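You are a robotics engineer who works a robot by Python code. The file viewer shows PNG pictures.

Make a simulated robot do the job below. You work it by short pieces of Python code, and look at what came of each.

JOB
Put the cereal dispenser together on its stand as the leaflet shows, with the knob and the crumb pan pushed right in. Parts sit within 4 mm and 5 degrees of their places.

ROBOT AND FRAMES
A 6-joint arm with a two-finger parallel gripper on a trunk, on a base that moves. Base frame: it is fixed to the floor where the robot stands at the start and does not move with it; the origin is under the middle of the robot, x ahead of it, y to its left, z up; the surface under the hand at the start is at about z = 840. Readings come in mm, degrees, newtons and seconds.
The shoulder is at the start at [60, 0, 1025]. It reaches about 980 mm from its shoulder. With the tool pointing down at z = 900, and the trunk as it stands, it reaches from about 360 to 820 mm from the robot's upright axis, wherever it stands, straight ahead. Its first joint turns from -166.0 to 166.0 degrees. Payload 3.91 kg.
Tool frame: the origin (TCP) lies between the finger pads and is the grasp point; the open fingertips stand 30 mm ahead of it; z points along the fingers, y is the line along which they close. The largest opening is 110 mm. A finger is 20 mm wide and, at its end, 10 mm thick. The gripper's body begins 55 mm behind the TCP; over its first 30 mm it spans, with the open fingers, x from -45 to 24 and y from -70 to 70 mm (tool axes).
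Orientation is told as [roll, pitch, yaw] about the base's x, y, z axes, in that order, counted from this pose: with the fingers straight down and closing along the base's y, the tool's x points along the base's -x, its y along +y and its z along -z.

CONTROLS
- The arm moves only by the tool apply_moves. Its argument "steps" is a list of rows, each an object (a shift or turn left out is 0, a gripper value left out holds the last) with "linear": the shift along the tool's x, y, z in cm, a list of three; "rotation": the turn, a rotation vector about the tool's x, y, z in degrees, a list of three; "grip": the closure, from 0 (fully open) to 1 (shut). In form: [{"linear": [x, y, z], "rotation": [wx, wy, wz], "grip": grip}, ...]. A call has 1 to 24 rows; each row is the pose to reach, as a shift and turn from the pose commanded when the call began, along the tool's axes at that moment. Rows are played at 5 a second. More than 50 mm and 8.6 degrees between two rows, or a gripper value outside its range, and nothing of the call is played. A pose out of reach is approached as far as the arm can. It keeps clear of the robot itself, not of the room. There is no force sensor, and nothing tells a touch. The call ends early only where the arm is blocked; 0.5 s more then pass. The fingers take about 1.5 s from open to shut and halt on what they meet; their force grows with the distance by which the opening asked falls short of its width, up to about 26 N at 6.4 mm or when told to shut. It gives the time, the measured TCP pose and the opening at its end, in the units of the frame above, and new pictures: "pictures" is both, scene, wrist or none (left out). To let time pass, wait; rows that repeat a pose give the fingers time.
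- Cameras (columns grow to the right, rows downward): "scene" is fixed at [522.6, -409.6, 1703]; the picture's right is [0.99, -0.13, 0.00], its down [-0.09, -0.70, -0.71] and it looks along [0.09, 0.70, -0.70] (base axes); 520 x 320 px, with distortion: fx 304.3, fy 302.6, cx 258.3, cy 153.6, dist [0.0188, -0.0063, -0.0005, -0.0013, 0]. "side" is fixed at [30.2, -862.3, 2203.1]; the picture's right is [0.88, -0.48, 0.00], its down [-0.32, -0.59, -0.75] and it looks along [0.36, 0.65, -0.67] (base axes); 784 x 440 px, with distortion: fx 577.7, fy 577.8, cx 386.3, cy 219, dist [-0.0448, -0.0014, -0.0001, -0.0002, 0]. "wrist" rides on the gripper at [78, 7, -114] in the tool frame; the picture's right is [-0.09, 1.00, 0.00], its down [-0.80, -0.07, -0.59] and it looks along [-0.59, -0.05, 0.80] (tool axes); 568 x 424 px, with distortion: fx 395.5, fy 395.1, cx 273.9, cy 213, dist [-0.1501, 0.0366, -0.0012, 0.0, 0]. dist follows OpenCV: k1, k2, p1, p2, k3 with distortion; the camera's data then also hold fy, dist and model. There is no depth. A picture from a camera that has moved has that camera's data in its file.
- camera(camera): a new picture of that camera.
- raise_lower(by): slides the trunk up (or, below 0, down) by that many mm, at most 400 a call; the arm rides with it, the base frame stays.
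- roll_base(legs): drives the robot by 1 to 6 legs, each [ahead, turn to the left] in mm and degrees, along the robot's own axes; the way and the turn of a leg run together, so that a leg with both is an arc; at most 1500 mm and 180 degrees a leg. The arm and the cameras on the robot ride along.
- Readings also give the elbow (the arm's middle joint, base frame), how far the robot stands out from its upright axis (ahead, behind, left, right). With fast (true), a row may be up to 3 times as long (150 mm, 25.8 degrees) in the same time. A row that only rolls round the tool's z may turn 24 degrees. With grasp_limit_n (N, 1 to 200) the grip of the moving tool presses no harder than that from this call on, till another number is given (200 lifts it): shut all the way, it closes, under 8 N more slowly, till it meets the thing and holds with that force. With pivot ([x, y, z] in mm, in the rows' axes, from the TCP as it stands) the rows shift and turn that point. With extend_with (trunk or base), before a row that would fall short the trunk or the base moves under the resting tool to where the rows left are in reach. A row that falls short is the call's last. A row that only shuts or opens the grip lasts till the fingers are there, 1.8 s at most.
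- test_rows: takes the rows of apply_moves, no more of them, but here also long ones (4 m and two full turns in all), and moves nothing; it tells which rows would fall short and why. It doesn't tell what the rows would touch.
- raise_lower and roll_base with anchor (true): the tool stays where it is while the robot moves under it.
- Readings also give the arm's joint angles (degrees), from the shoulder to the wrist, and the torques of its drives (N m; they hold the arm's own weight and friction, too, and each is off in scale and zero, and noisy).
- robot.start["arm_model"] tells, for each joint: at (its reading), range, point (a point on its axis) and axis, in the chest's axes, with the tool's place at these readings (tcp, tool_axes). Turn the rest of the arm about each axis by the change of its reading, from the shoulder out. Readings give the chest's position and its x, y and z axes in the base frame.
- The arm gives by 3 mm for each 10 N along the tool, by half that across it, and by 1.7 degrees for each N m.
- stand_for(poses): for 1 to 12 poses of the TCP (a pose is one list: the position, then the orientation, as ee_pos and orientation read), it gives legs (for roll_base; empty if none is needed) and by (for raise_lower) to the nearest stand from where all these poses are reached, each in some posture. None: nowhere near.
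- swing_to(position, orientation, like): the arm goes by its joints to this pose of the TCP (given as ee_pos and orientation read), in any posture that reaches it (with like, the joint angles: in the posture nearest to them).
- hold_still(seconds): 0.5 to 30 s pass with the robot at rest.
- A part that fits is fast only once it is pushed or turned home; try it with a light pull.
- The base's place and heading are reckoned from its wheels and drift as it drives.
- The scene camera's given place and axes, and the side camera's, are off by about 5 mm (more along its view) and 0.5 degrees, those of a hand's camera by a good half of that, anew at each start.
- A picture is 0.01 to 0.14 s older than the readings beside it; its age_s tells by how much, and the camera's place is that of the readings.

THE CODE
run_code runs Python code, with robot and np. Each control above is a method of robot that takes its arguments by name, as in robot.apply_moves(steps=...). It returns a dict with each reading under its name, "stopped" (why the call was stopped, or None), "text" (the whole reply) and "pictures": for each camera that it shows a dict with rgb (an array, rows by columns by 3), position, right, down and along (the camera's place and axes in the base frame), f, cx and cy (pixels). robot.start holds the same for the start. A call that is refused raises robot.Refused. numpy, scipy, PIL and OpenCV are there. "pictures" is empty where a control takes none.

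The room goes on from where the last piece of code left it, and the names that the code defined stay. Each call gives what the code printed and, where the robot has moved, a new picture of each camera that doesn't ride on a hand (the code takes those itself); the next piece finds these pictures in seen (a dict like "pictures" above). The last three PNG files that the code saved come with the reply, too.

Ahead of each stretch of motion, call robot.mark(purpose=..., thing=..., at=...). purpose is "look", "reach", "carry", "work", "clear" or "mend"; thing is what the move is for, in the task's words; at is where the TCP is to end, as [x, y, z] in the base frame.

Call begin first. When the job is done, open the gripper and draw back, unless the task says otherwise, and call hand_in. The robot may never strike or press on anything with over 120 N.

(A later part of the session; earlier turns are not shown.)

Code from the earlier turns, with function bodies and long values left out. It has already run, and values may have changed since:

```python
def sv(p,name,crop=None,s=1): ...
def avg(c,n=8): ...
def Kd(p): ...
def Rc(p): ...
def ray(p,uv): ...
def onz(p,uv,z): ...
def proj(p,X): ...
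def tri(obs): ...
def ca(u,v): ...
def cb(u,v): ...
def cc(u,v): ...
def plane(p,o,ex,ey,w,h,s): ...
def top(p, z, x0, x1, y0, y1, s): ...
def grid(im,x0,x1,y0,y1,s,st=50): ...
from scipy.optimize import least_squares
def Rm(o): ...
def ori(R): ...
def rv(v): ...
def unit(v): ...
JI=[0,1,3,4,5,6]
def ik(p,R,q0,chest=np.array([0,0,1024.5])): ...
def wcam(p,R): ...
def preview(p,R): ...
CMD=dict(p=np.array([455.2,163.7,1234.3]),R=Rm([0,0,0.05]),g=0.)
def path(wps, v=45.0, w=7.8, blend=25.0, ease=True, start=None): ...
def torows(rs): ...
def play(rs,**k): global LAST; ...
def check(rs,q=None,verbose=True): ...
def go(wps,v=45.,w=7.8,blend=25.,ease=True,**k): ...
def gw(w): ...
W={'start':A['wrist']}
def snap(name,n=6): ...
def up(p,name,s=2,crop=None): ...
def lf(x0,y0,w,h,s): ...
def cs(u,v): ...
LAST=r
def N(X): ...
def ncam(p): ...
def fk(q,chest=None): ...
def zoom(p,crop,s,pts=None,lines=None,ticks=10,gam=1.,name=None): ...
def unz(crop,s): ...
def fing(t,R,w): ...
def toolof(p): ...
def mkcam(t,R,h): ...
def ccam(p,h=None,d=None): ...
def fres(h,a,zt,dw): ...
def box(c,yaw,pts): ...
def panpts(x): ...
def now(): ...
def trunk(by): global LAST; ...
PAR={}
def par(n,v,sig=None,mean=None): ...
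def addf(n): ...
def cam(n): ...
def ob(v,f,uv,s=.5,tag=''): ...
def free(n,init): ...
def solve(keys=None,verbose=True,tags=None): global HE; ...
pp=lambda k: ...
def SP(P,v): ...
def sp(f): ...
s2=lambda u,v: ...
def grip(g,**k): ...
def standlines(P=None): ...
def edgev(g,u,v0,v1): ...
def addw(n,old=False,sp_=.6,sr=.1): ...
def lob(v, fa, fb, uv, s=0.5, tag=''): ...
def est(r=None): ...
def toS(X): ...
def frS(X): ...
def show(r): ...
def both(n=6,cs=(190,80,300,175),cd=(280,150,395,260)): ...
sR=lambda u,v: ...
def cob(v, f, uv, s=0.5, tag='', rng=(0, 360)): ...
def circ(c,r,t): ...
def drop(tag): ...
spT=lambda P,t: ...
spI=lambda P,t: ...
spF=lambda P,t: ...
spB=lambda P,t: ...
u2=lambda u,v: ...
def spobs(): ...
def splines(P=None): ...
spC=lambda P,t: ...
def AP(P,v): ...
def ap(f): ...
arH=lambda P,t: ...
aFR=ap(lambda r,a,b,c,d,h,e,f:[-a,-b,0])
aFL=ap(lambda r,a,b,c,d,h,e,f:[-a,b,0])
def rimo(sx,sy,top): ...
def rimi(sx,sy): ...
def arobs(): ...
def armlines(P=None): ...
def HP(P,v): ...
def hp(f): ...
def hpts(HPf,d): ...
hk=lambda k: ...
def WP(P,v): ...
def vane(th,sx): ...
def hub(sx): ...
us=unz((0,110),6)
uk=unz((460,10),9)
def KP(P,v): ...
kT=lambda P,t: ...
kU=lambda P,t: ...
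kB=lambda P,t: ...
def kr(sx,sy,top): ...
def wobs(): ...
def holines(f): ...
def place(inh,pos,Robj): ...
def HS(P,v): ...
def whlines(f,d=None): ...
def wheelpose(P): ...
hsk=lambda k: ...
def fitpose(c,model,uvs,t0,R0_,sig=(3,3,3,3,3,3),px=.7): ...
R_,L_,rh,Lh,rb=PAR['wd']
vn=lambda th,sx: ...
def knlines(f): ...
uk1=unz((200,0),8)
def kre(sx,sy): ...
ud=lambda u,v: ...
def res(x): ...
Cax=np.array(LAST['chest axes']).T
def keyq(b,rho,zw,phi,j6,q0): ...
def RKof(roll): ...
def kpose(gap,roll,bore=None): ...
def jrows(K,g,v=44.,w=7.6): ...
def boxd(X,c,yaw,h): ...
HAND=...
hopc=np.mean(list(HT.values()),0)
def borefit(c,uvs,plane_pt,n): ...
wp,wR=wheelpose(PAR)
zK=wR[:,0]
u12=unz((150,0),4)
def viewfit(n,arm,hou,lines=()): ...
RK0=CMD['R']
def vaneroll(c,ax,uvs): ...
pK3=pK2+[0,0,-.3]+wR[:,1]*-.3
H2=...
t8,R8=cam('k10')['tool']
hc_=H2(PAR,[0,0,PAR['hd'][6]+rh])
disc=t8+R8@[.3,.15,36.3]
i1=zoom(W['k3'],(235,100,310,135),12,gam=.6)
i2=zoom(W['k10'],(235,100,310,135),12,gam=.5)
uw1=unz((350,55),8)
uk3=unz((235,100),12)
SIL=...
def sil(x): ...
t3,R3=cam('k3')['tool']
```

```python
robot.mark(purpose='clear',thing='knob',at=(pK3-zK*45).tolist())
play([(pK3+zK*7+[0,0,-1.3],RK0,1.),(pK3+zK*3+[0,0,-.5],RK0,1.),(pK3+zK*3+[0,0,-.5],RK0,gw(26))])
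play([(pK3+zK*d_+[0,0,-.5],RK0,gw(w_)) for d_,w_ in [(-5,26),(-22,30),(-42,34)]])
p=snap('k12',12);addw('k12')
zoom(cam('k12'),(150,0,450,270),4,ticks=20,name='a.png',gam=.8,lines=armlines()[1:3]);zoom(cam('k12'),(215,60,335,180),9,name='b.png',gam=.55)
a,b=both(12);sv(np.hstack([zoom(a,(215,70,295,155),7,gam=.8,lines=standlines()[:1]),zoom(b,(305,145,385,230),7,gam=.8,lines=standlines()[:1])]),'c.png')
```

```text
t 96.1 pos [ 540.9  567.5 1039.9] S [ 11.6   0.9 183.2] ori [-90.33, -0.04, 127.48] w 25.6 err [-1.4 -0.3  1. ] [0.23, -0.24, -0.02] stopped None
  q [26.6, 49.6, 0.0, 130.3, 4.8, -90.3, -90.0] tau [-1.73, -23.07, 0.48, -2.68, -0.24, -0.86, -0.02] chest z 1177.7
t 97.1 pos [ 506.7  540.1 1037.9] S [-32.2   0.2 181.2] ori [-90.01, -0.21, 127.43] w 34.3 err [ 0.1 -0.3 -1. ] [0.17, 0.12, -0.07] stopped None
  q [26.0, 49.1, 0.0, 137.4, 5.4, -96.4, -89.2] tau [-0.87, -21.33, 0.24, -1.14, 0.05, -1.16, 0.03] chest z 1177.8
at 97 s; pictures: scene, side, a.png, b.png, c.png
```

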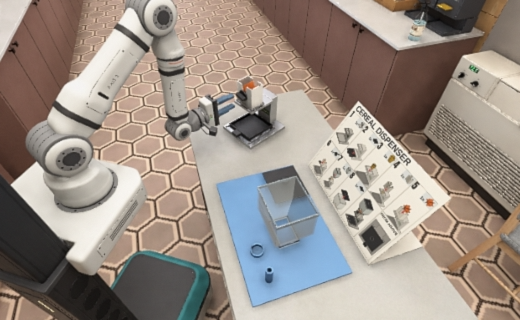

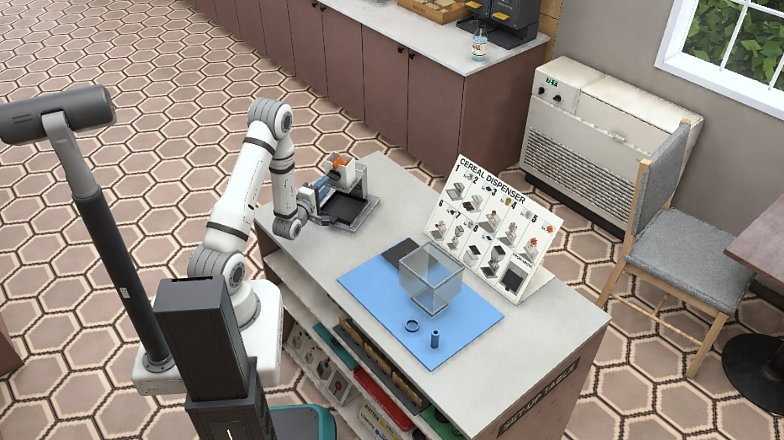

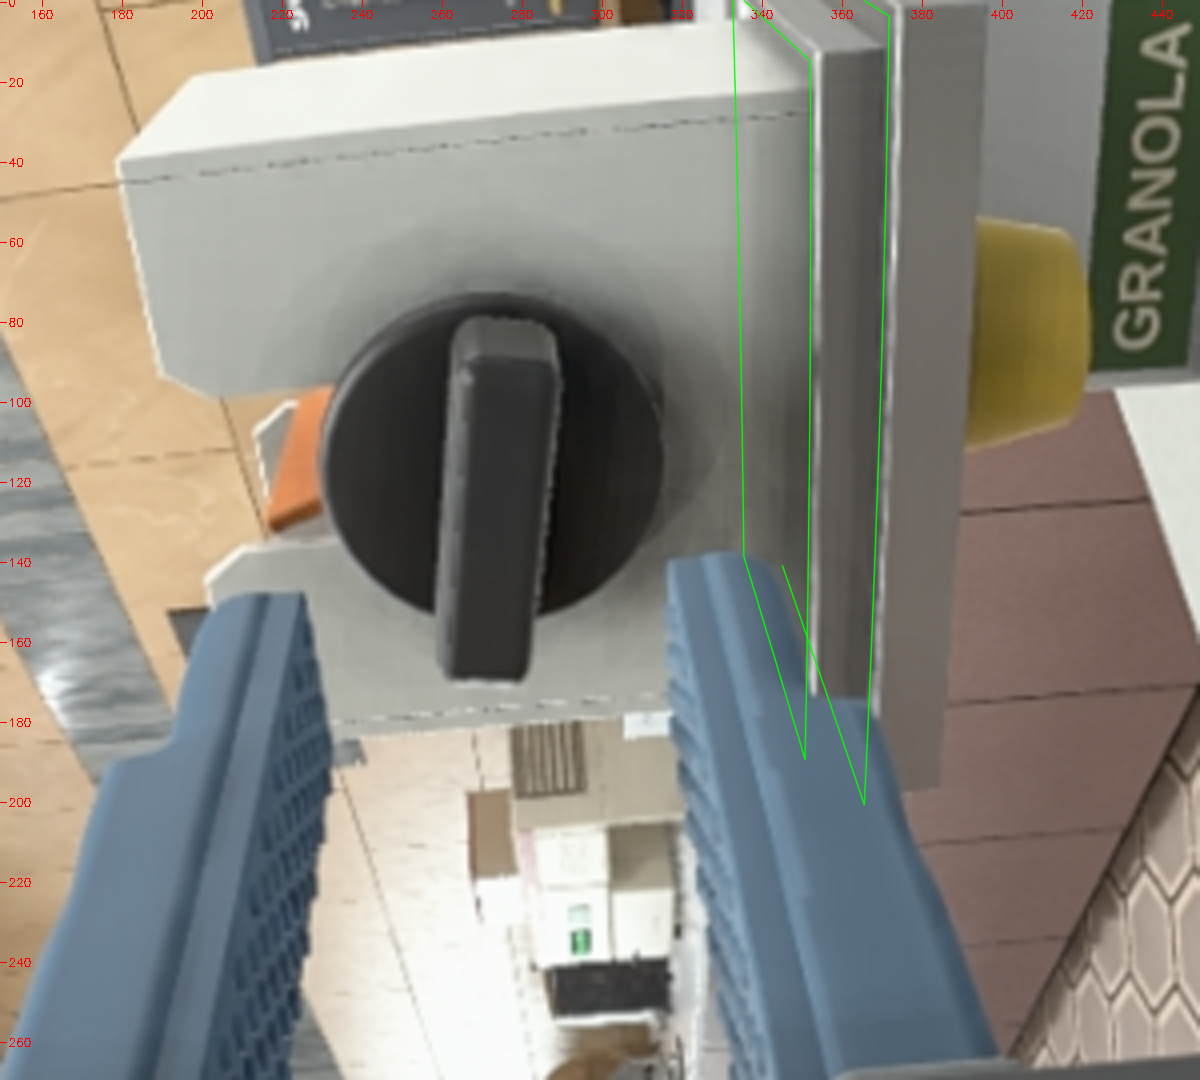

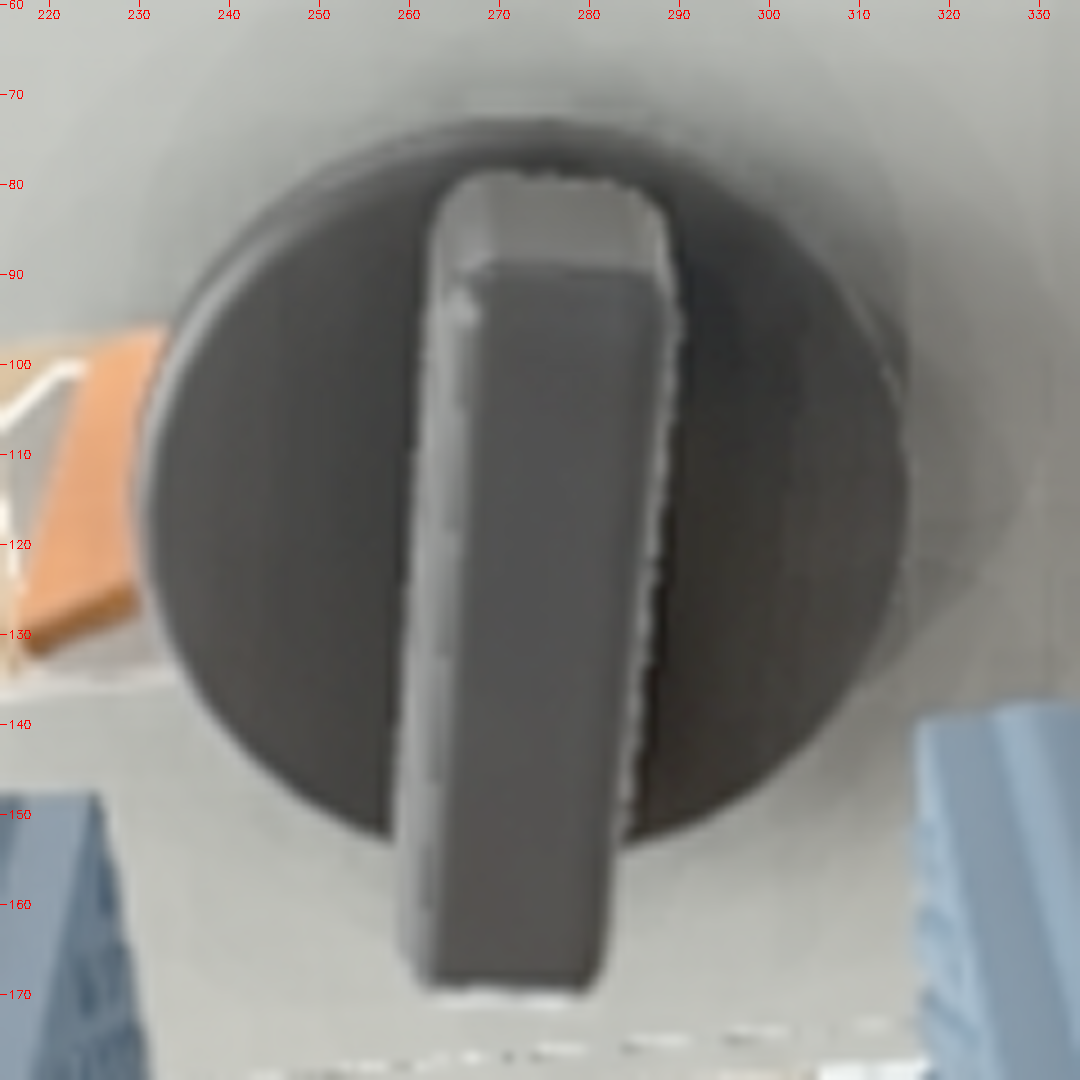

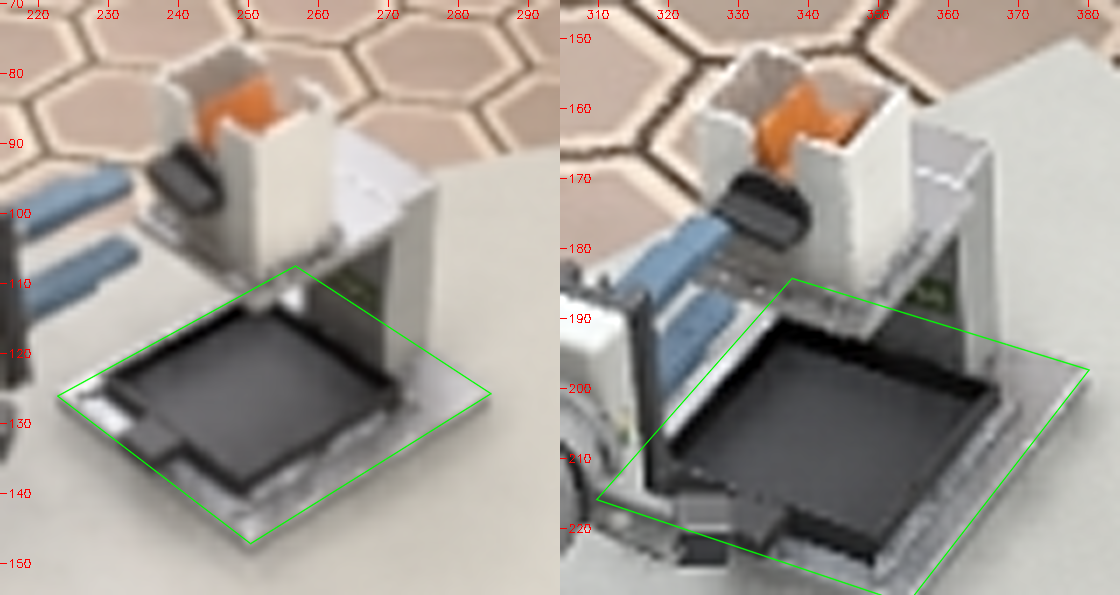

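```python
H2=viewfit('k12',[(aFR,u12(896,5)),(rimo(-1,-1,1),u12(818,52)),(rimo(-1,-1,0),u12(885,48))],
  dict(NR=u12(115,160),FR=u12(190,76),cNR=u12(159,376),dNR=u12(208,397),cNL=u12(203,577),dNL=u12(242,548)),[('NR','NRb',[u12(805,88),u12(500,116)]),('NL','NLb',[u12(400,733),u12(660,712)])])
c=cam('k12');t8,R8=c['tool'];hc_=H2(PAR,[0,0,PAR['hd'][6]+rh]);hx=unit(H2(PAR,[1,0,0])-H2(PAR,[0,0,0]))
uk12=unz((215,60),9)
def onx(c,uv,x): v=ray(c,uv);o=c['position'];return (o+v*((hc_+hx*x-o)@hx)/(v@hx)-hc_)@wR
# disc outline
def res(x):
    t=np.radians(np.linspace(0,360,1441));o=[]
    for dx,uvs in [(-1.3,[(520,118),(260,228),(760,218)]),(-3.,[(134,520),(909,490)]),(-4.7,[(385,842),(630,845),(230,735),(820,720)])]:
        q=proj(c,hc_+np.c_[x[0]+dx+0*t,x[1]+21.6*np.cos(t),x[2]+21.6*np.sin(t)]@wR.T);o+=[np.linalg.norm(q-uk12(*uv),axis=1).min() for uv in uvs]
    return np.array(o)/.5
s=least_squares(res,[-31,0,0]);print('disc',s.x,s.fun,np.sqrt(np.diag(np.linalg.inv(s.jac.T@s.jac))))
for uvs in [[(421,360),(394,820)],[(678,360),(622,840)]]:
    a_,b_=[onx(c,uk12(*uv),-52) for uv in uvs];print(a_,b_,'ridge roll',np.degrees(np.arctan2(b_[2]-a_[2],b_[1]-a_[1])))
q=onx(c,uk12(33,650),2.2-L_);print('vane',q,q-[0,s.x[1],0],np.hypot(q[1]-s.x[1],q[2]),np.degrees(np.arctan2(q[2],q[1]-s.x[1]))-60)
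print(vaneroll(c,hc_+wR@[0,s.x[1],0],[uk12(20,625),uk12(88,365)]))
```

```text
v_k12 [-0.53, 0.62, 0.74, 0.0, -0.02, 0.03] +- 
hs_k12 [2.34, -0.03, 0.27, -0.27, -0.03, -0.08] +- [1.0, 0.4, 0.2, 0.3, 0.2, 0.4]
rms 0.62
disc [-30.8   0.2  -1.1] [1.6 1.2 2.  1.  2.  0.5 0.4 0.7 0.8] [0.8 0.3 0.1]
[-52.  -15.8   2.3] [-52.    9.8   6.6] ridge roll 9.630543716529644
[-52.  -14.6 -10.5] [-52.   12.2  -5.5] ridge roll 10.590435872216633
vane [-21.7  11.3  30.2] [-21.7  11.1  30.2] 32.14852866343776 9.737612307470826
[(np.float64(-16.9), np.float64(10.0)), (np.float64(27.9), np.float64(11.1))]
at 97 s; pictures: none, as the robot has not moved
```

```python
t12,R12=cam('k12')['tool']
tgt=hc_+hx*(-68.9)+wR[:,1]*(-.6)+[0,0,-.3]-R12@[.3,.15,0]
pG=CMD['p']+(tgt-t12);print(toS(pG),(tgt-t12)@wR)
robot.mark(purpose='mend',thing='knob',at=pG.tolist())
play([(pG-zK*d_,RK0@rv([0,0,ro]),gw(w_)) for d_,ro,w_ in [(34,1,30),(18,3,28),(6,4,26),(0,4,24),(0,4,0)]])
pG2=pG+wR[:,1]*(-.7)
play([(pG2,RK0@rv([0,0,ro]),1.) for ro in [-1,-5,-7.3]])
p=snap('k13',12);addw('k13')
zoom(cam('k13'),(150,0,450,270),4,ticks=20,name='b.png',gam=.8);
```

```text
[ 12.2  -0.6 183.3] [44.2 -0.9  1.1]
t 99.0 pos [ 541.   566.9 1040.4] S [ 11.4   0.4 183.8] ori [-90.03, -3.9, 127.55] w 11.2 err [-1.2  0.3  0.4] [-0.06, -0.09, 0.05] stopped None
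  q [26.8, 49.2, 0.0, 130.6, 4.6, -89.8, -86.1] tau [-0.29, -23.28, 0.45, -2.19, 0.0, -1.1, 0.05] chest z 1177.7
t 100.1 pos [ 541.1  566.7 1039.8] S [ 11.3   0.1 183.1] ori [-90.05, 7.38, 127.61] w 11.1 err [-1.6  0.6 -0.2] [-0.03, -0.09, 0.12] stopped None
  q [26.9, 49.3, 0.0, 130.5, 4.4, -89.9, -97.5] tau [0.23, -23.17, 0.08, -2.28, 0.06, -0.95, 0.08] chest z 1177.8
at 100 s; pictures: scene, side, b.png
```

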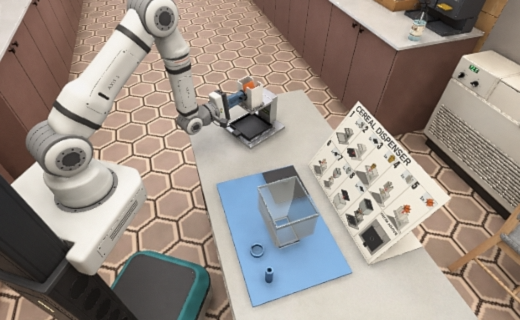

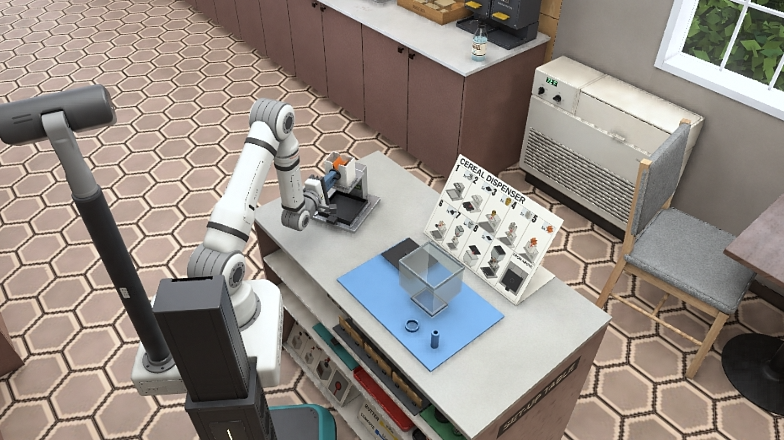

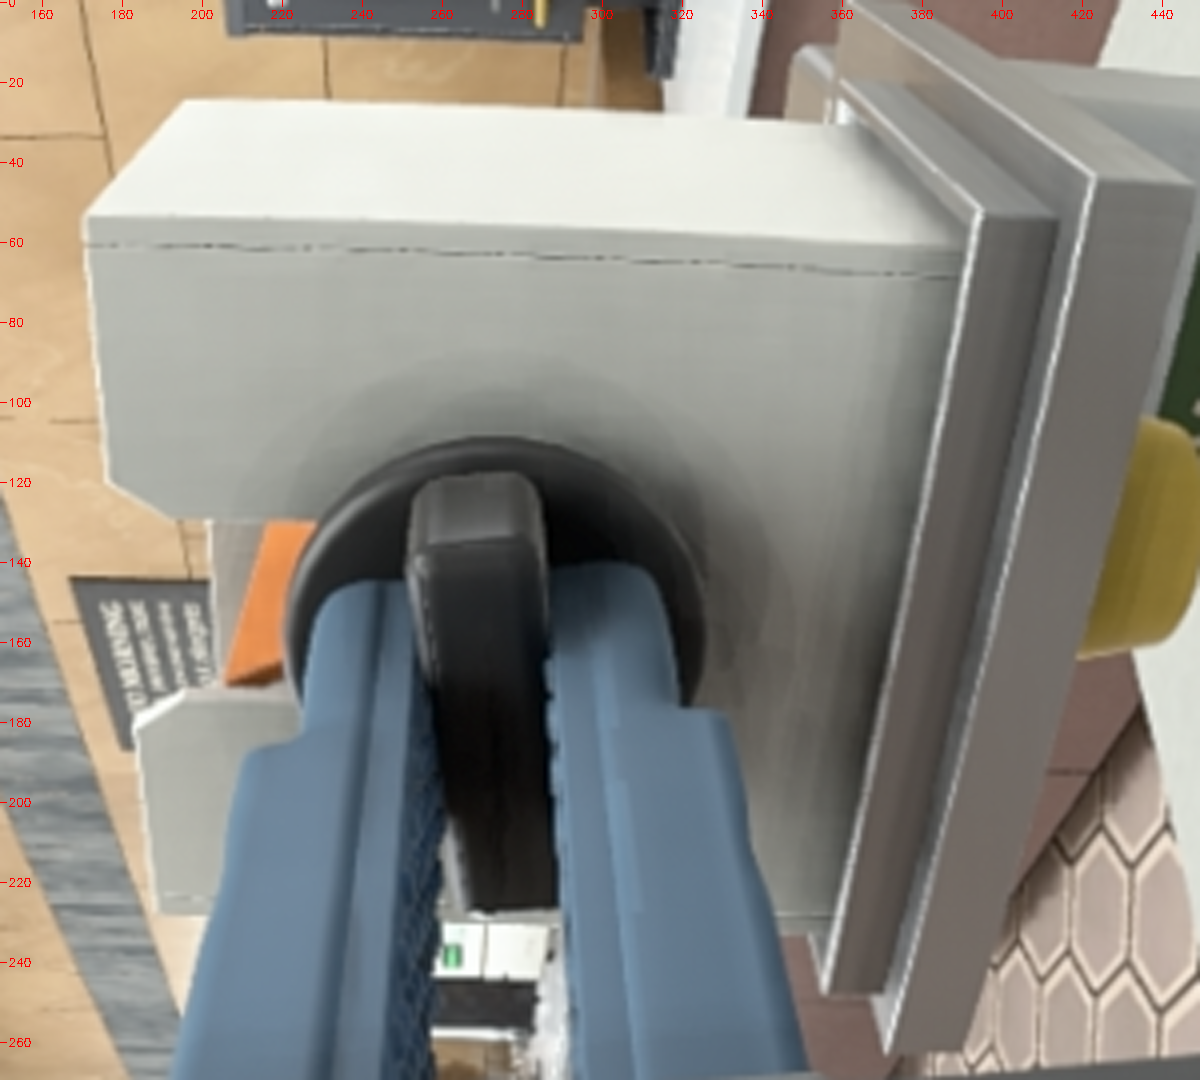

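```python
H2=viewfit('k13',[(aFR,u12(1094,178)),(aFL,u12(888,1055)),(rimo(-1,-1,1),u12(980,214)),(rimo(-1,-1,0),u12(1056,219)),(rimo(-1,1,1),u12(825,994))],
  dict(NR=u12(83,216),FR=u12(185,99),cNR=u12(105,483),dNR=u12(169,519),cNL=u12(132,728),dNL=u12(189,699),NL=u12(157,914)),[('NR','NRb',[u12(960,248),u12(500,223)]),('NL','NLb',[u12(800,934)])])
def kstate(n,corner,edge):
    c=cam(n);t8,R8=c['tool'];hc=H2(PAR,[0,0,PAR['hd'][6]+rh]);hx_=unit(H2(PAR,[1,0,0])-H2(PAR,[0,0,0]))
    disc=t8+R8@[.3,.15,37.2];print('disc underside rel. housing axle point',(disc-hc)@wR,'TCP',toS(t8))
    if corner is not None:
        v=ray(c,corner);o=c['position'];X=o+v*(((hc+hx_*(2.2-L_))-o)@hx_)/(v@hx_);q=(X-disc)@wR;print('corner roll',np.hypot(q[1],q[2]).round(1),(np.degrees(np.arctan2(q[2],q[1]))-60).round(1))
    print('edge roll',vaneroll(c,disc,edge))
kstate('k13',u12(235,688),[u12(227,675),u12(266,525)])
```

```text
v_k13 [0.66, -0.77, 0.41, 0.01, 0.02, -0.01] +- 
hs_k13 [0.66, -0.58, 0.25, -0.24, -0.1, 0.1] +- [0.6, 0.3, 0.2, 0.3, 0.2, 0.3]
rms 0.74
disc underside rel. housing axle point [-30.8  -0.9   0.1] TCP [ 11.4  -0.9 183.5]
corner roll 32.7 3.7
edge roll [(np.float64(11.5), np.float64(5.2)), (np.float64(51.7), np.float64(6.1))]
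at 100 s; pictures: none, as the robot has not moved
```

```python
pG3=pG2+wR[:,1]*(-.2)
play([(pG3,RK0@rv([0,0,-10]),1.),(pG3,RK0@rv([0,0,-10]),1.),(pG3,RK0@rv([0,0,-4]),1.),(pG3-zK*.5,RK0@rv([0,0,.5]),1.)])
p=snap('k14',8);addw('k14')
robot.mark(purpose='clear',thing='knob',at=(pG3-zK*45).tolist())
Rr=RK0@rv([0,0,.5])
play([(pG3-zK*.5,Rr,gw(26))]+[(pG3-zK*d_,Rr,gw(w_)) for d_,w_ in [(8,26),(25,30),(45,34)]])
p=snap('k15',12);addw('k15')
zoom(cam('k14'),(150,0,450,270),4,ticks=20,name='a.png',gam=.8);zoom(cam('k15'),(150,0,450,270),4,ticks=20,name='b.png',gam=.8);zoom(cam('k15'),(210,60,330,180),9,name='c.png',gam=.55);
```

```text
t 101.3 pos [ 540.7  566.7 1040.5] S [ 11.    0.4 183.8] ori [-89.72, -0.54, 127.59] w 11.1 err [-1.8  1.1  0.5] [-0.14, 0.24, 0.09] stopped None
  q [26.9, 49.2, 0.0, 130.6, 4.4, -89.5, -89.5] tau [-0.24, -21.67, -0.04, -1.71, -0.08, -1.0, -0.02] chest z 1177.8
t 103.0 pos [ 505.9  539.6 1039.5] S [-33.1   0.3 182.8] ori [-89.73, -0.5, 127.7] w 33.8 err [-1.2  1.1 -0.6] [-0.17, 0.21, 0.2] stopped None
  q [26.1, 48.8, 0.0, 137.6, 5.1, -96.1, -89.0] tau [-0.06, -21.47, 0.19, -1.14, 0.01, -1.13, 0.09] chest z 1177.8
at 103 s; pictures: scene, side, a.png, b.png, c.png
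```

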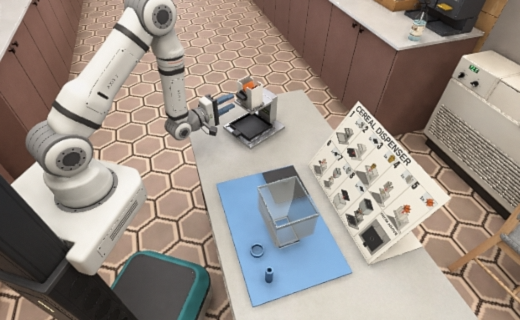

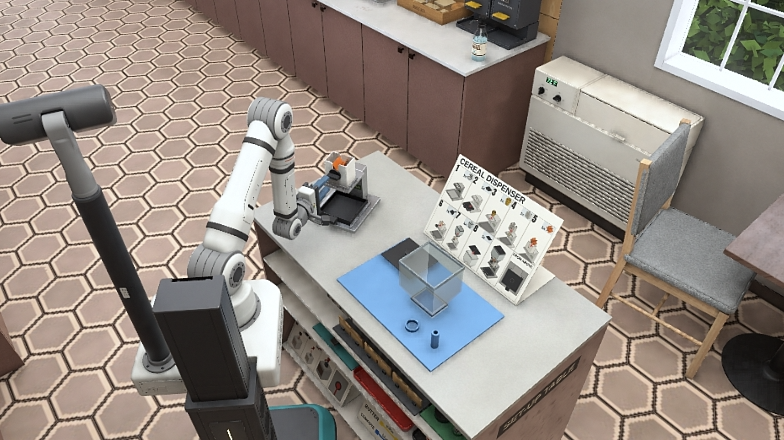

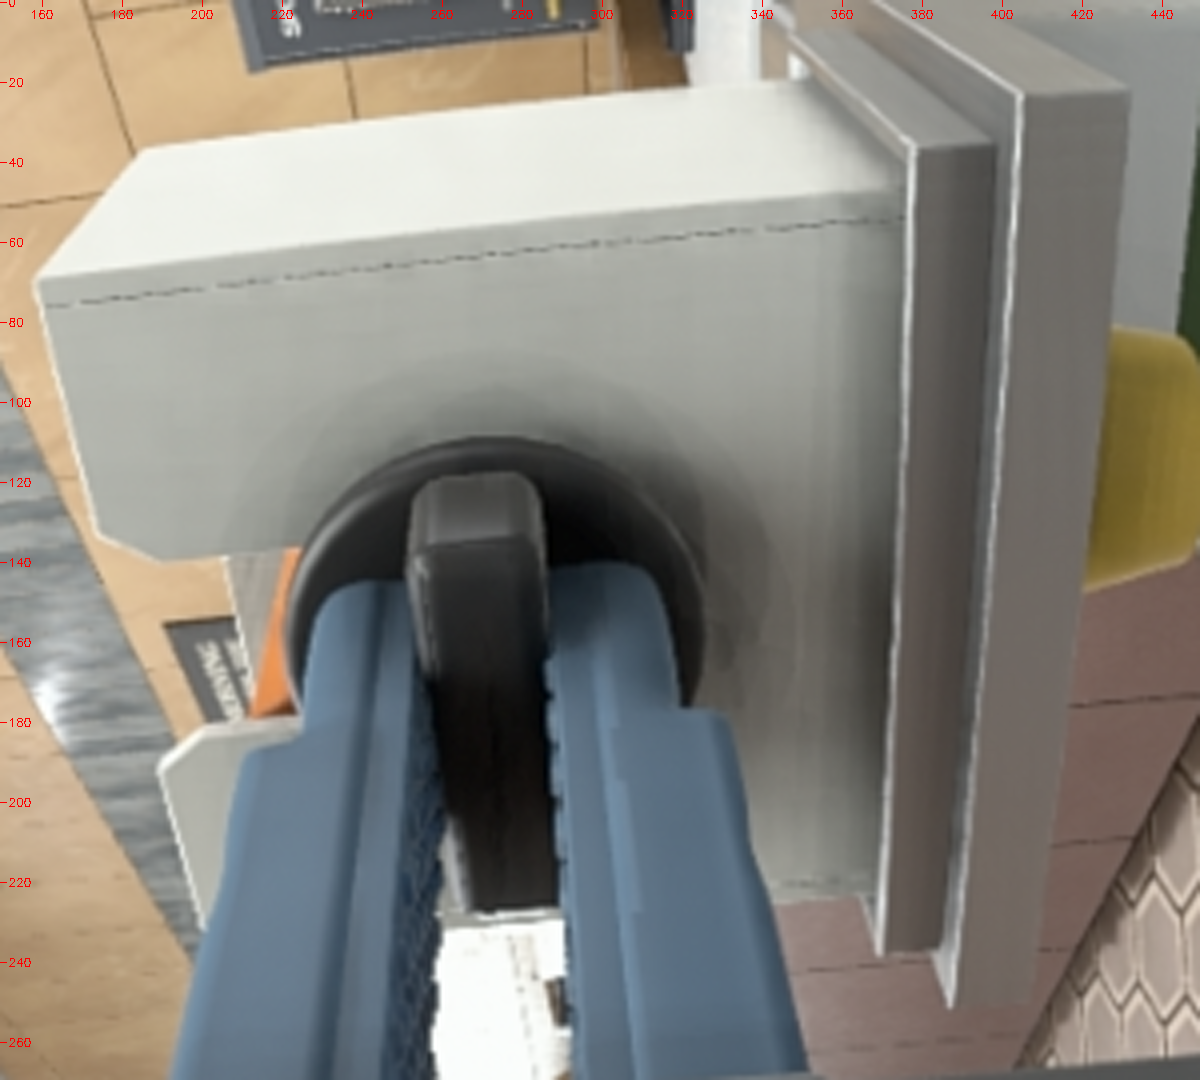

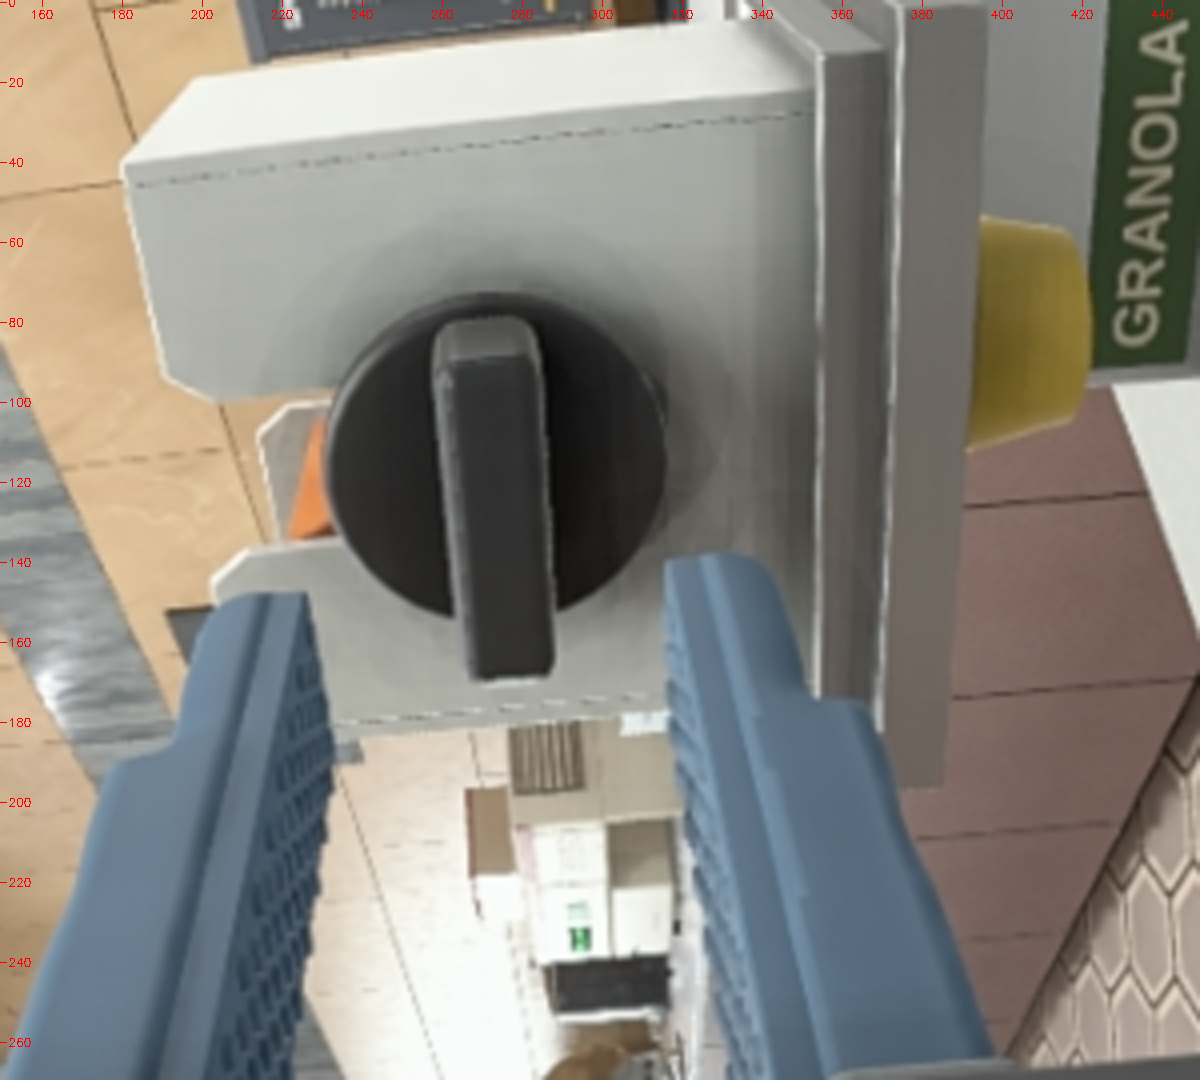

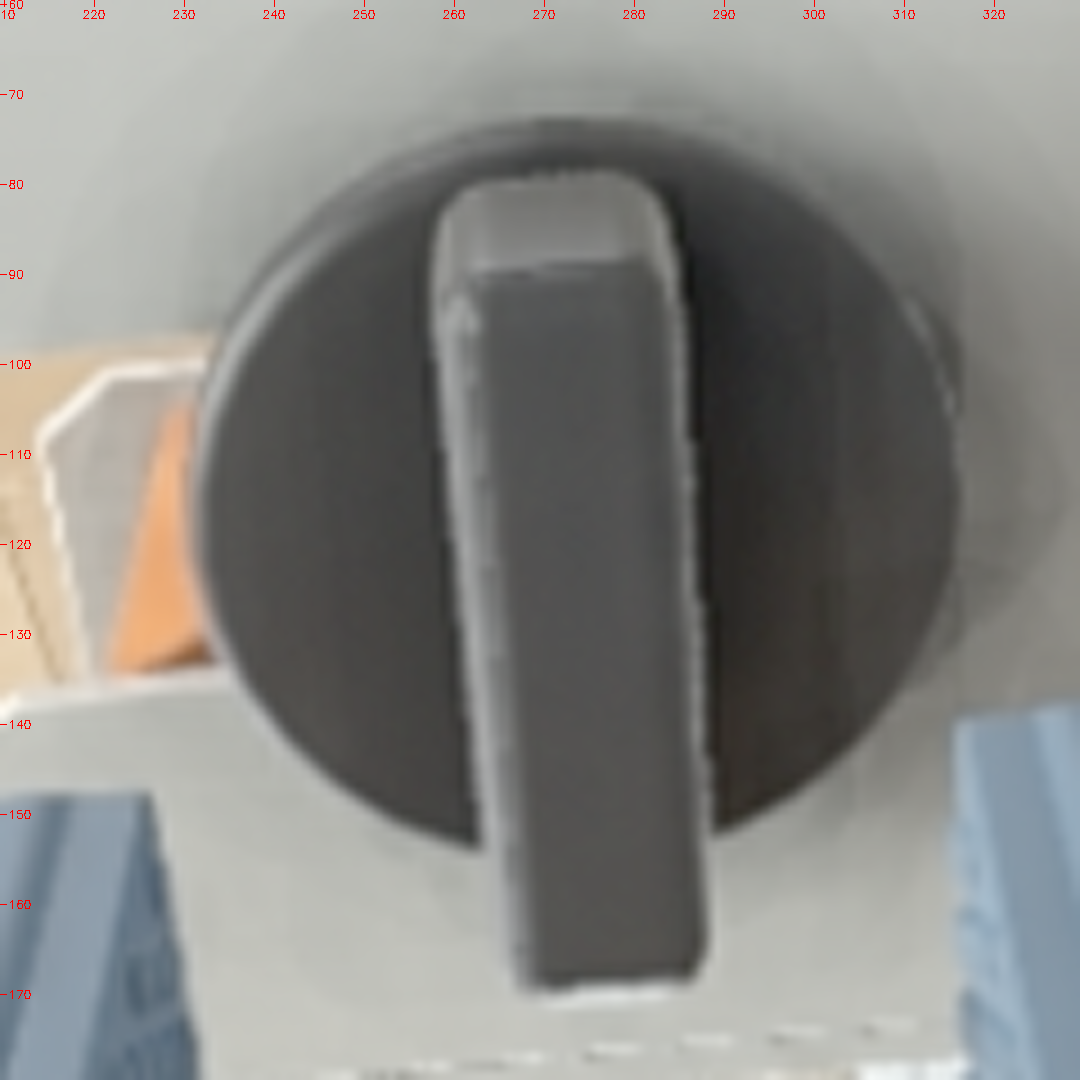

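```python
H2=viewfit('k15',[(aFR,u12(897,5)),(rimo(-1,-1,1),u12(819,55)),(rimo(-1,-1,0),u12(886,50))],
  dict(NR=u12(120,163),FR=u12(195,78),cNR=u12(163,378),dNR=u12(212,400),cNL=u12(209,579),dNL=u12(246,550)),[('NR','NRb',[u12(808,89),u12(500,118)]),('NL','NLb',[u12(400,734),u12(660,712)])])
c=cam('k15');hc_=H2(PAR,[0,0,PAR['hd'][6]+rh]);hx=unit(H2(PAR,[1,0,0])-H2(PAR,[0,0,0]));uk15=unz((210,60),9)
for uvs in [[(434,360),(480,820)],[(688,360),(712,820)]]:
    a_,b_=[onx(c,uk15(*uv),-52) for uv in uvs];print('ridge roll',np.degrees(np.arctan2(b_[2]-a_[2],b_[1]-a_[1])).round(1))
print(vaneroll(c,hc_+wR@[0,-.7,0],[uk15(107,660),uk15(165,420)]))
sv(np.vstack([zoom(cam('sp1'),(180,165,370,280),5,gam=1.2),zoom(cam('sp2'),(180,210,370,285),5,gam=1.2)]),'a.png')
zoom(cam('start'),(120,140,300,290),6,name='b.png')
sv(np.vstack([zoom(cam('leaf2'),(70,0,390,50),4,ticks=20),zoom(cam('h1'),(240,115,560,275),4,ticks=20)]),'c.png')
```

```text
v_k15 [0.07, -0.08, 0.2, -0.0, -0.01, -0.01] +- 
hs_k15 [1.54, 0.02, 0.17, -0.06, 0.04, 0.32] +- [0.9, 0.4, 0.2, 0.3, 0.2, 0.4]
rms 0.5
ridge roll 1.5
ridge roll 1.9
[(np.float64(-16.4), np.float64(3.9)), (np.float64(24.8), np.float64(3.8))]
at 103 s; pictures: a.png, b.png, c.png
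```

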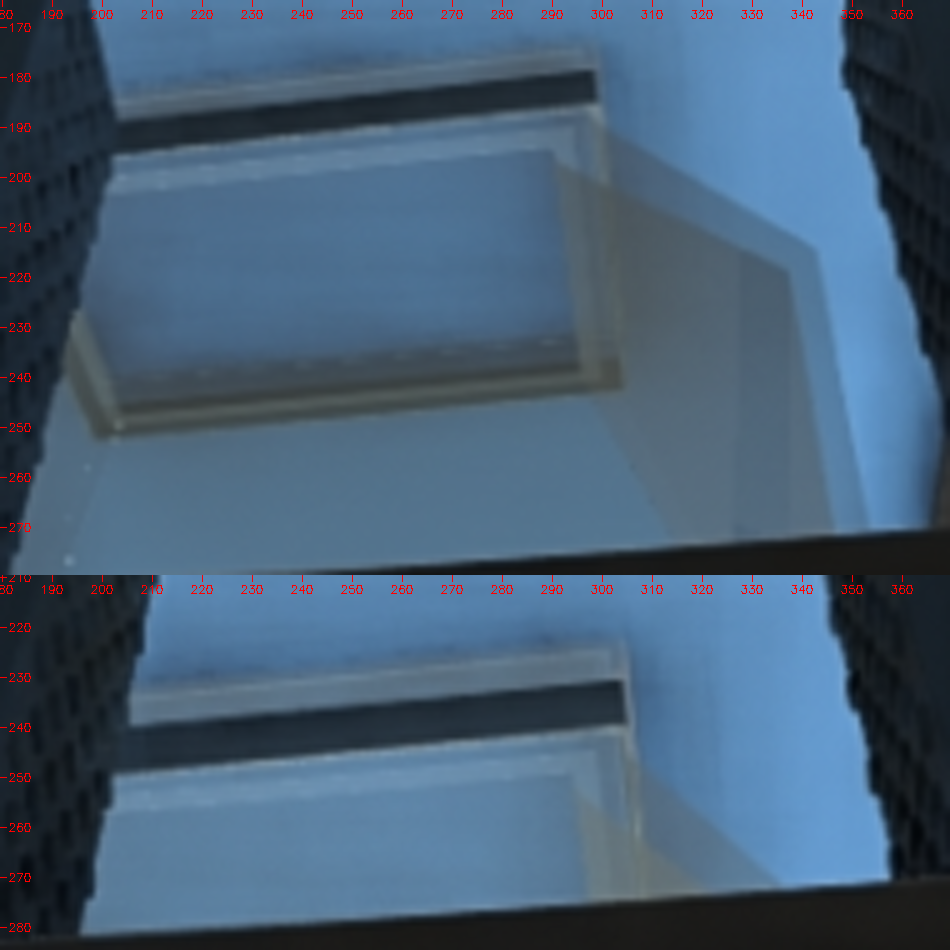

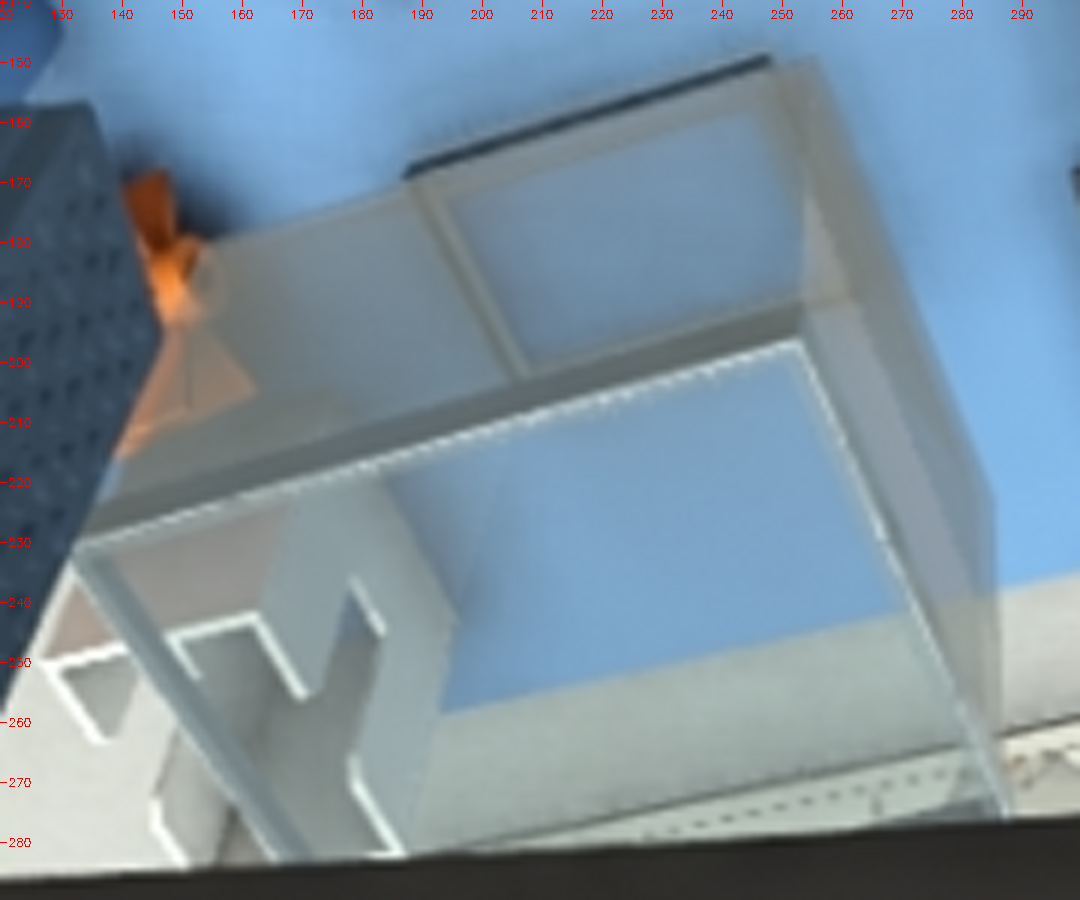

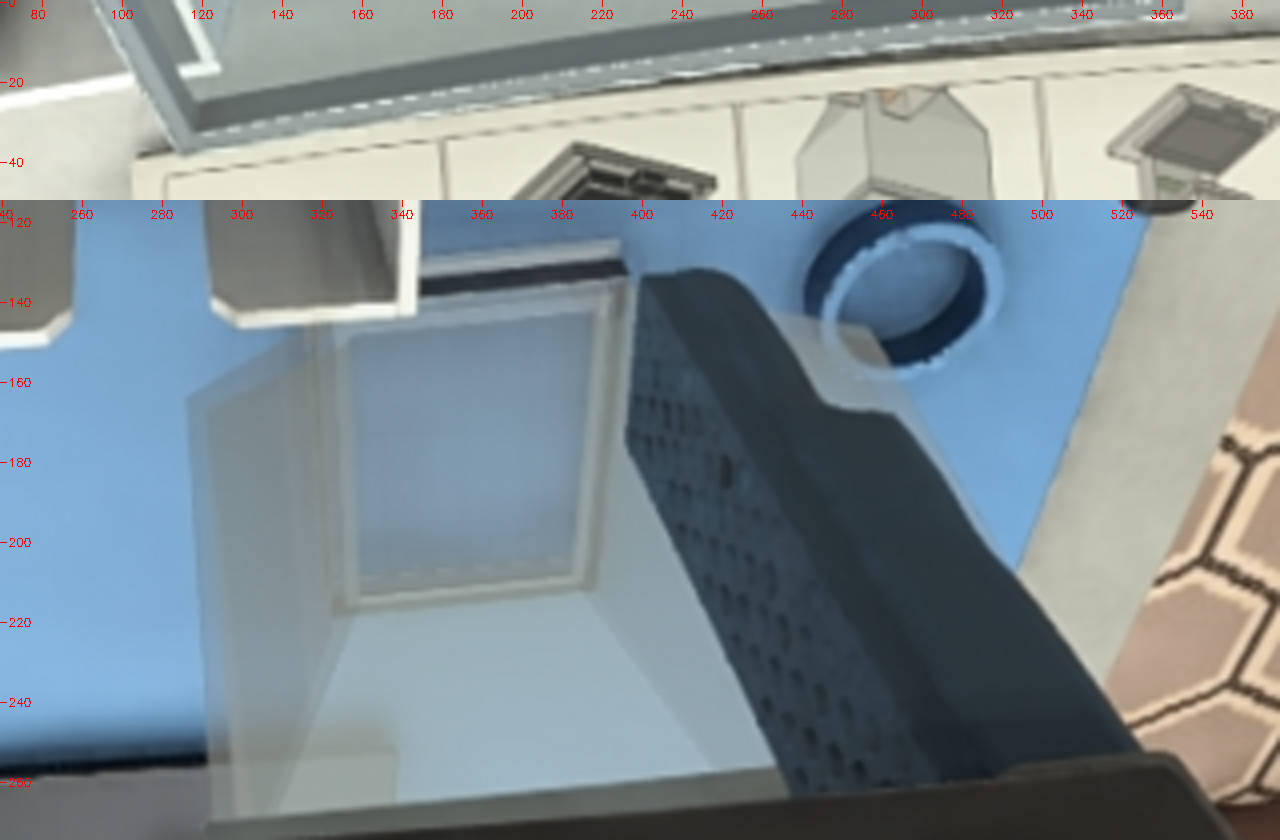

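```python
par('hp',[664,104,13.4]);par('hq',[60,72,172,33,46,6,14])
def hoppts(f,d):
    A_,B_,H_,a,b,z1,z2=d;o={}
    for k,(sx,sy) in dict(FR=(-1,-1),FL=(-1,1),BL=(1,1),BR=(1,-1)).items():
        o['t'+k]=f([sx*A_,sy*B_,H_]);o['n0'+k]=f([sx*a,sy*b,0]);o['n1'+k]=f([sx*a,sy*b,z1]);o['n2'+k]=f([sx*a,sy*b,z2])
    return o
def PP_(P,v): return box(np.r_[P['hp'][:2],P['pan'][2]],P['hp'][2],v)
pk=lambda k:(lambda P:hoppts(lambda v:PP_(P,v),P['hq'])[k])
ua=unz((120,140),6);ub_=unz((70,0),4);uc=unz((180,165),5);ud_=lambda u,v:unz((180,210),5)(u,v-575);ue=lambda u,v:unz((240,115),4)(u,v-200)
for v,k,uv in [('start','tFL',ua(802,336)),('start','tFR',ua(70,548)),('start','n1FL',ua(768,54)),('start','n2FL',ua(772,66)),('start','n1FR',ua(403,166)),('start','n2FR',ua(404,179)),('leaf2','tBR',ub_(179,153)),('leaf2','tBL',ub_(1186,17)),
 ('sp1','n1FL',uc(596,69)),('sp1','n2FL',uc(599,103)),('sp1','n0FL',uc(596,47)),('sp1','n2BL',uc(625,389)),('sp1','n2BR',uc(95,440)),('sp2','n1FL',ud_(624,679)),('sp2','n2FL',ud_(626,723)),('sp2','n0FL',ud_(624,640)),
 ('h1','n1FR',ue(624,258)),('h1','n2FR',ue(629,276)),('h1','n0FR',ue(621,240)),('h1','n2BL',ue(333,617)),('h1','n2FL',ue(596,590))]: ob(v,pk(k),uv,.7,'hp:'+k)
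for k,a_,b_ in [('FL',(309,468),(438,522)),('FR',(387,632),(575,635)),('BR',(554,578),(699,550)),('BL',(468,424),(559,445))]:
    ob('scene',pk('t'+k),ca(*a_),.8,'hp:'+k);ob('side',pk('t'+k),cb(*b_),.8,'hp:'+k)
solve(['hp','hq'],tags=['hp'])
```

```text
hp [664.14, 103.82, 15.27] +- [0.3, 0.2, 0.1]
hq [60.79, 70.86, 173.13, 33.53, 46.48, 5.97, 12.76] +- [0.3, 0.3, 0.6, 0.3, 0.2, 0.5, 0.3]
  big start hp:tFR [-1.9 -0.3]
rms 0.77
at 103 s; pictures: none, as the robot has not moved
```

```python
chest=np.array(LAST['chest position']);SH=chest+Cax@[59.9,0,0.2]
oB=[0,0,PAR['hp'][2]];gB=PP_(PAR,[0,PAR['hq'][1]-1.8,PAR['hq'][2]-12]);print(gB)
qs,_=ik(CMD['p'],CMD['R'],LAST['joint angles'],chest);qe,_=ik(gB+[0,0,75],Rm(oB),[70,25,0,95,0,55,-18],chest);print(qs,qe)
best=None
for ph in np.arange(44,56,1.):
    K=[qs]
    for k in [(36,305,1100,76,-80),(24,355,1205,ph,-60),(7,470,1295,20,-33)]: K.append(keyq(*k,K[-1]))
    K.append(qe);K=np.array(K);rs_,Qs_=jrows(K,gw(36));m=np.abs(Qs_[:,5]).min()
    if best is None or m>best[0]: best=(m,rs_,Qs_)
m,rs,Qs=best;print(m,len(rs));print(Qs[:,JI])
HAND2=np.r_[HAND[6:],[[x,y,30] for x in(-10,10) for y in(-28,28)]]
cl=np.array([[boxd(HAND2@R_k.T+p_,HS(PAR,[-12,0,45]),37.5,[43,42,45]),boxd(HAND2@R_k.T+p_,np.r_[hopc[:2],934],15.3,[62,72,87])] for p_,R_k,g in rs]);print(cl.T)
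tx=robot.test_rows(steps=torows(rs[:24]))['text'];print(tx)
if cl.min()>20 and 'every row' in tx and m>2.5:
    robot.mark(purpose='reach',thing='hopper',at=gB.tolist())
    play(rs);p=snap('b1',12);addw('b1')
    def hoplines(f):
        q=hoppts(f,PAR['hq']);return [[q[a+k] for k in ['FR','FL','BL','BR','FR']] for a in ['t','n0','n2']]
    zoom(cam('b1'),(0,0,568,300),2,ticks=50,name='a.png',lines=hoplines(lambda v:PP_(PAR,v)));zoom(cam('b1'),(0,0,320,270),4,ticks=20,name='b.png')
```

```text
[ 645.9  170.4 1009. ]
[ 26.3  49.    0.  137.4   5.1 -96.4 -88.9] [ 71.5  30.5   0.  100.4   0.   49.  -17.9]
2.744623118380037 20
[[ 27.8  46.4 139.1   3.7 -92.5 -87. ]
 [ 30.7  41.4 142.2   1.  -84.4 -83.2]
 [ 33.4  37.1 143.4   0.  -75.4 -79.3]
 [ 35.8  32.9 143.    0.  -65.4 -75.5]
 [ 38.   28.7 142.    0.  -54.6 -71.8]
 [ 40.   25.2 140.5   0.  -44.  -68.3]
 [ 42.   22.9 138.9   0.  -34.4 -64.9]
 [ 43.9  21.9 137.3   0.  -26.1 -61.6]
 [ 46.   21.8 135.7   0.  -18.8 -58.3]
 [ 48.3  21.8 133.1   0.  -11.5 -54.5]
 [ 50.9  21.9 129.8   0.   -4.3 -50.4]
 [ 53.5  21.9 126.    0.    2.7 -46.2]
 [ 56.3  21.9 121.9   0.    9.7 -41.9]
 [ 59.   22.  117.9   0.   16.6 -37.6]
 [ 61.7  22.1 114.1   0.   23.5 -33.4]
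 [ 64.2  22.8 110.7   0.   30.1 -29.4]
 [ 66.5  24.7 107.6   0.   36.  -25.9]
 [ 68.6  27.1 104.5   0.   41.6 -22.4]
 [ 70.8  29.7 101.5   0.   47.1 -19.1]
 [ 71.5  30.5 100.4   0.   49.  -17.9]]
[[ 30.   39.5  42.9  49.3  64.4  80.8  95.8 112.6 130.3 146.9 145.3 149.9 163.8 186.1 213.5 239.6 261.7 282.6 304.  311.8]
 [232.9 219.3 208.1 193.7 182.8 174.  165.2 155.3 144.9 136.1 129.9 127.7 114.2  93.   78.2  67.4  55.3  45.2  35.8  33. ]]
every row is in reach
t 107.4 pos [ 644.9  169.3 1082.6] S [-150.4 -377.5  225.9] ori [0.27, -0.02, 15.18] w 35.8 err [-1.  -1.1 -1.4] [0.26, 0.05, -0.09] stopped None
  q [71.8, 30.4, 0.0, 100.8, 0.4, 49.0, -18.4] tau [-1.45, -22.84, 0.39, -5.8, -0.15, 0.02, 0.11] chest z 1177.8
at 107 s; pictures: scene, side, a.png, b.png
```

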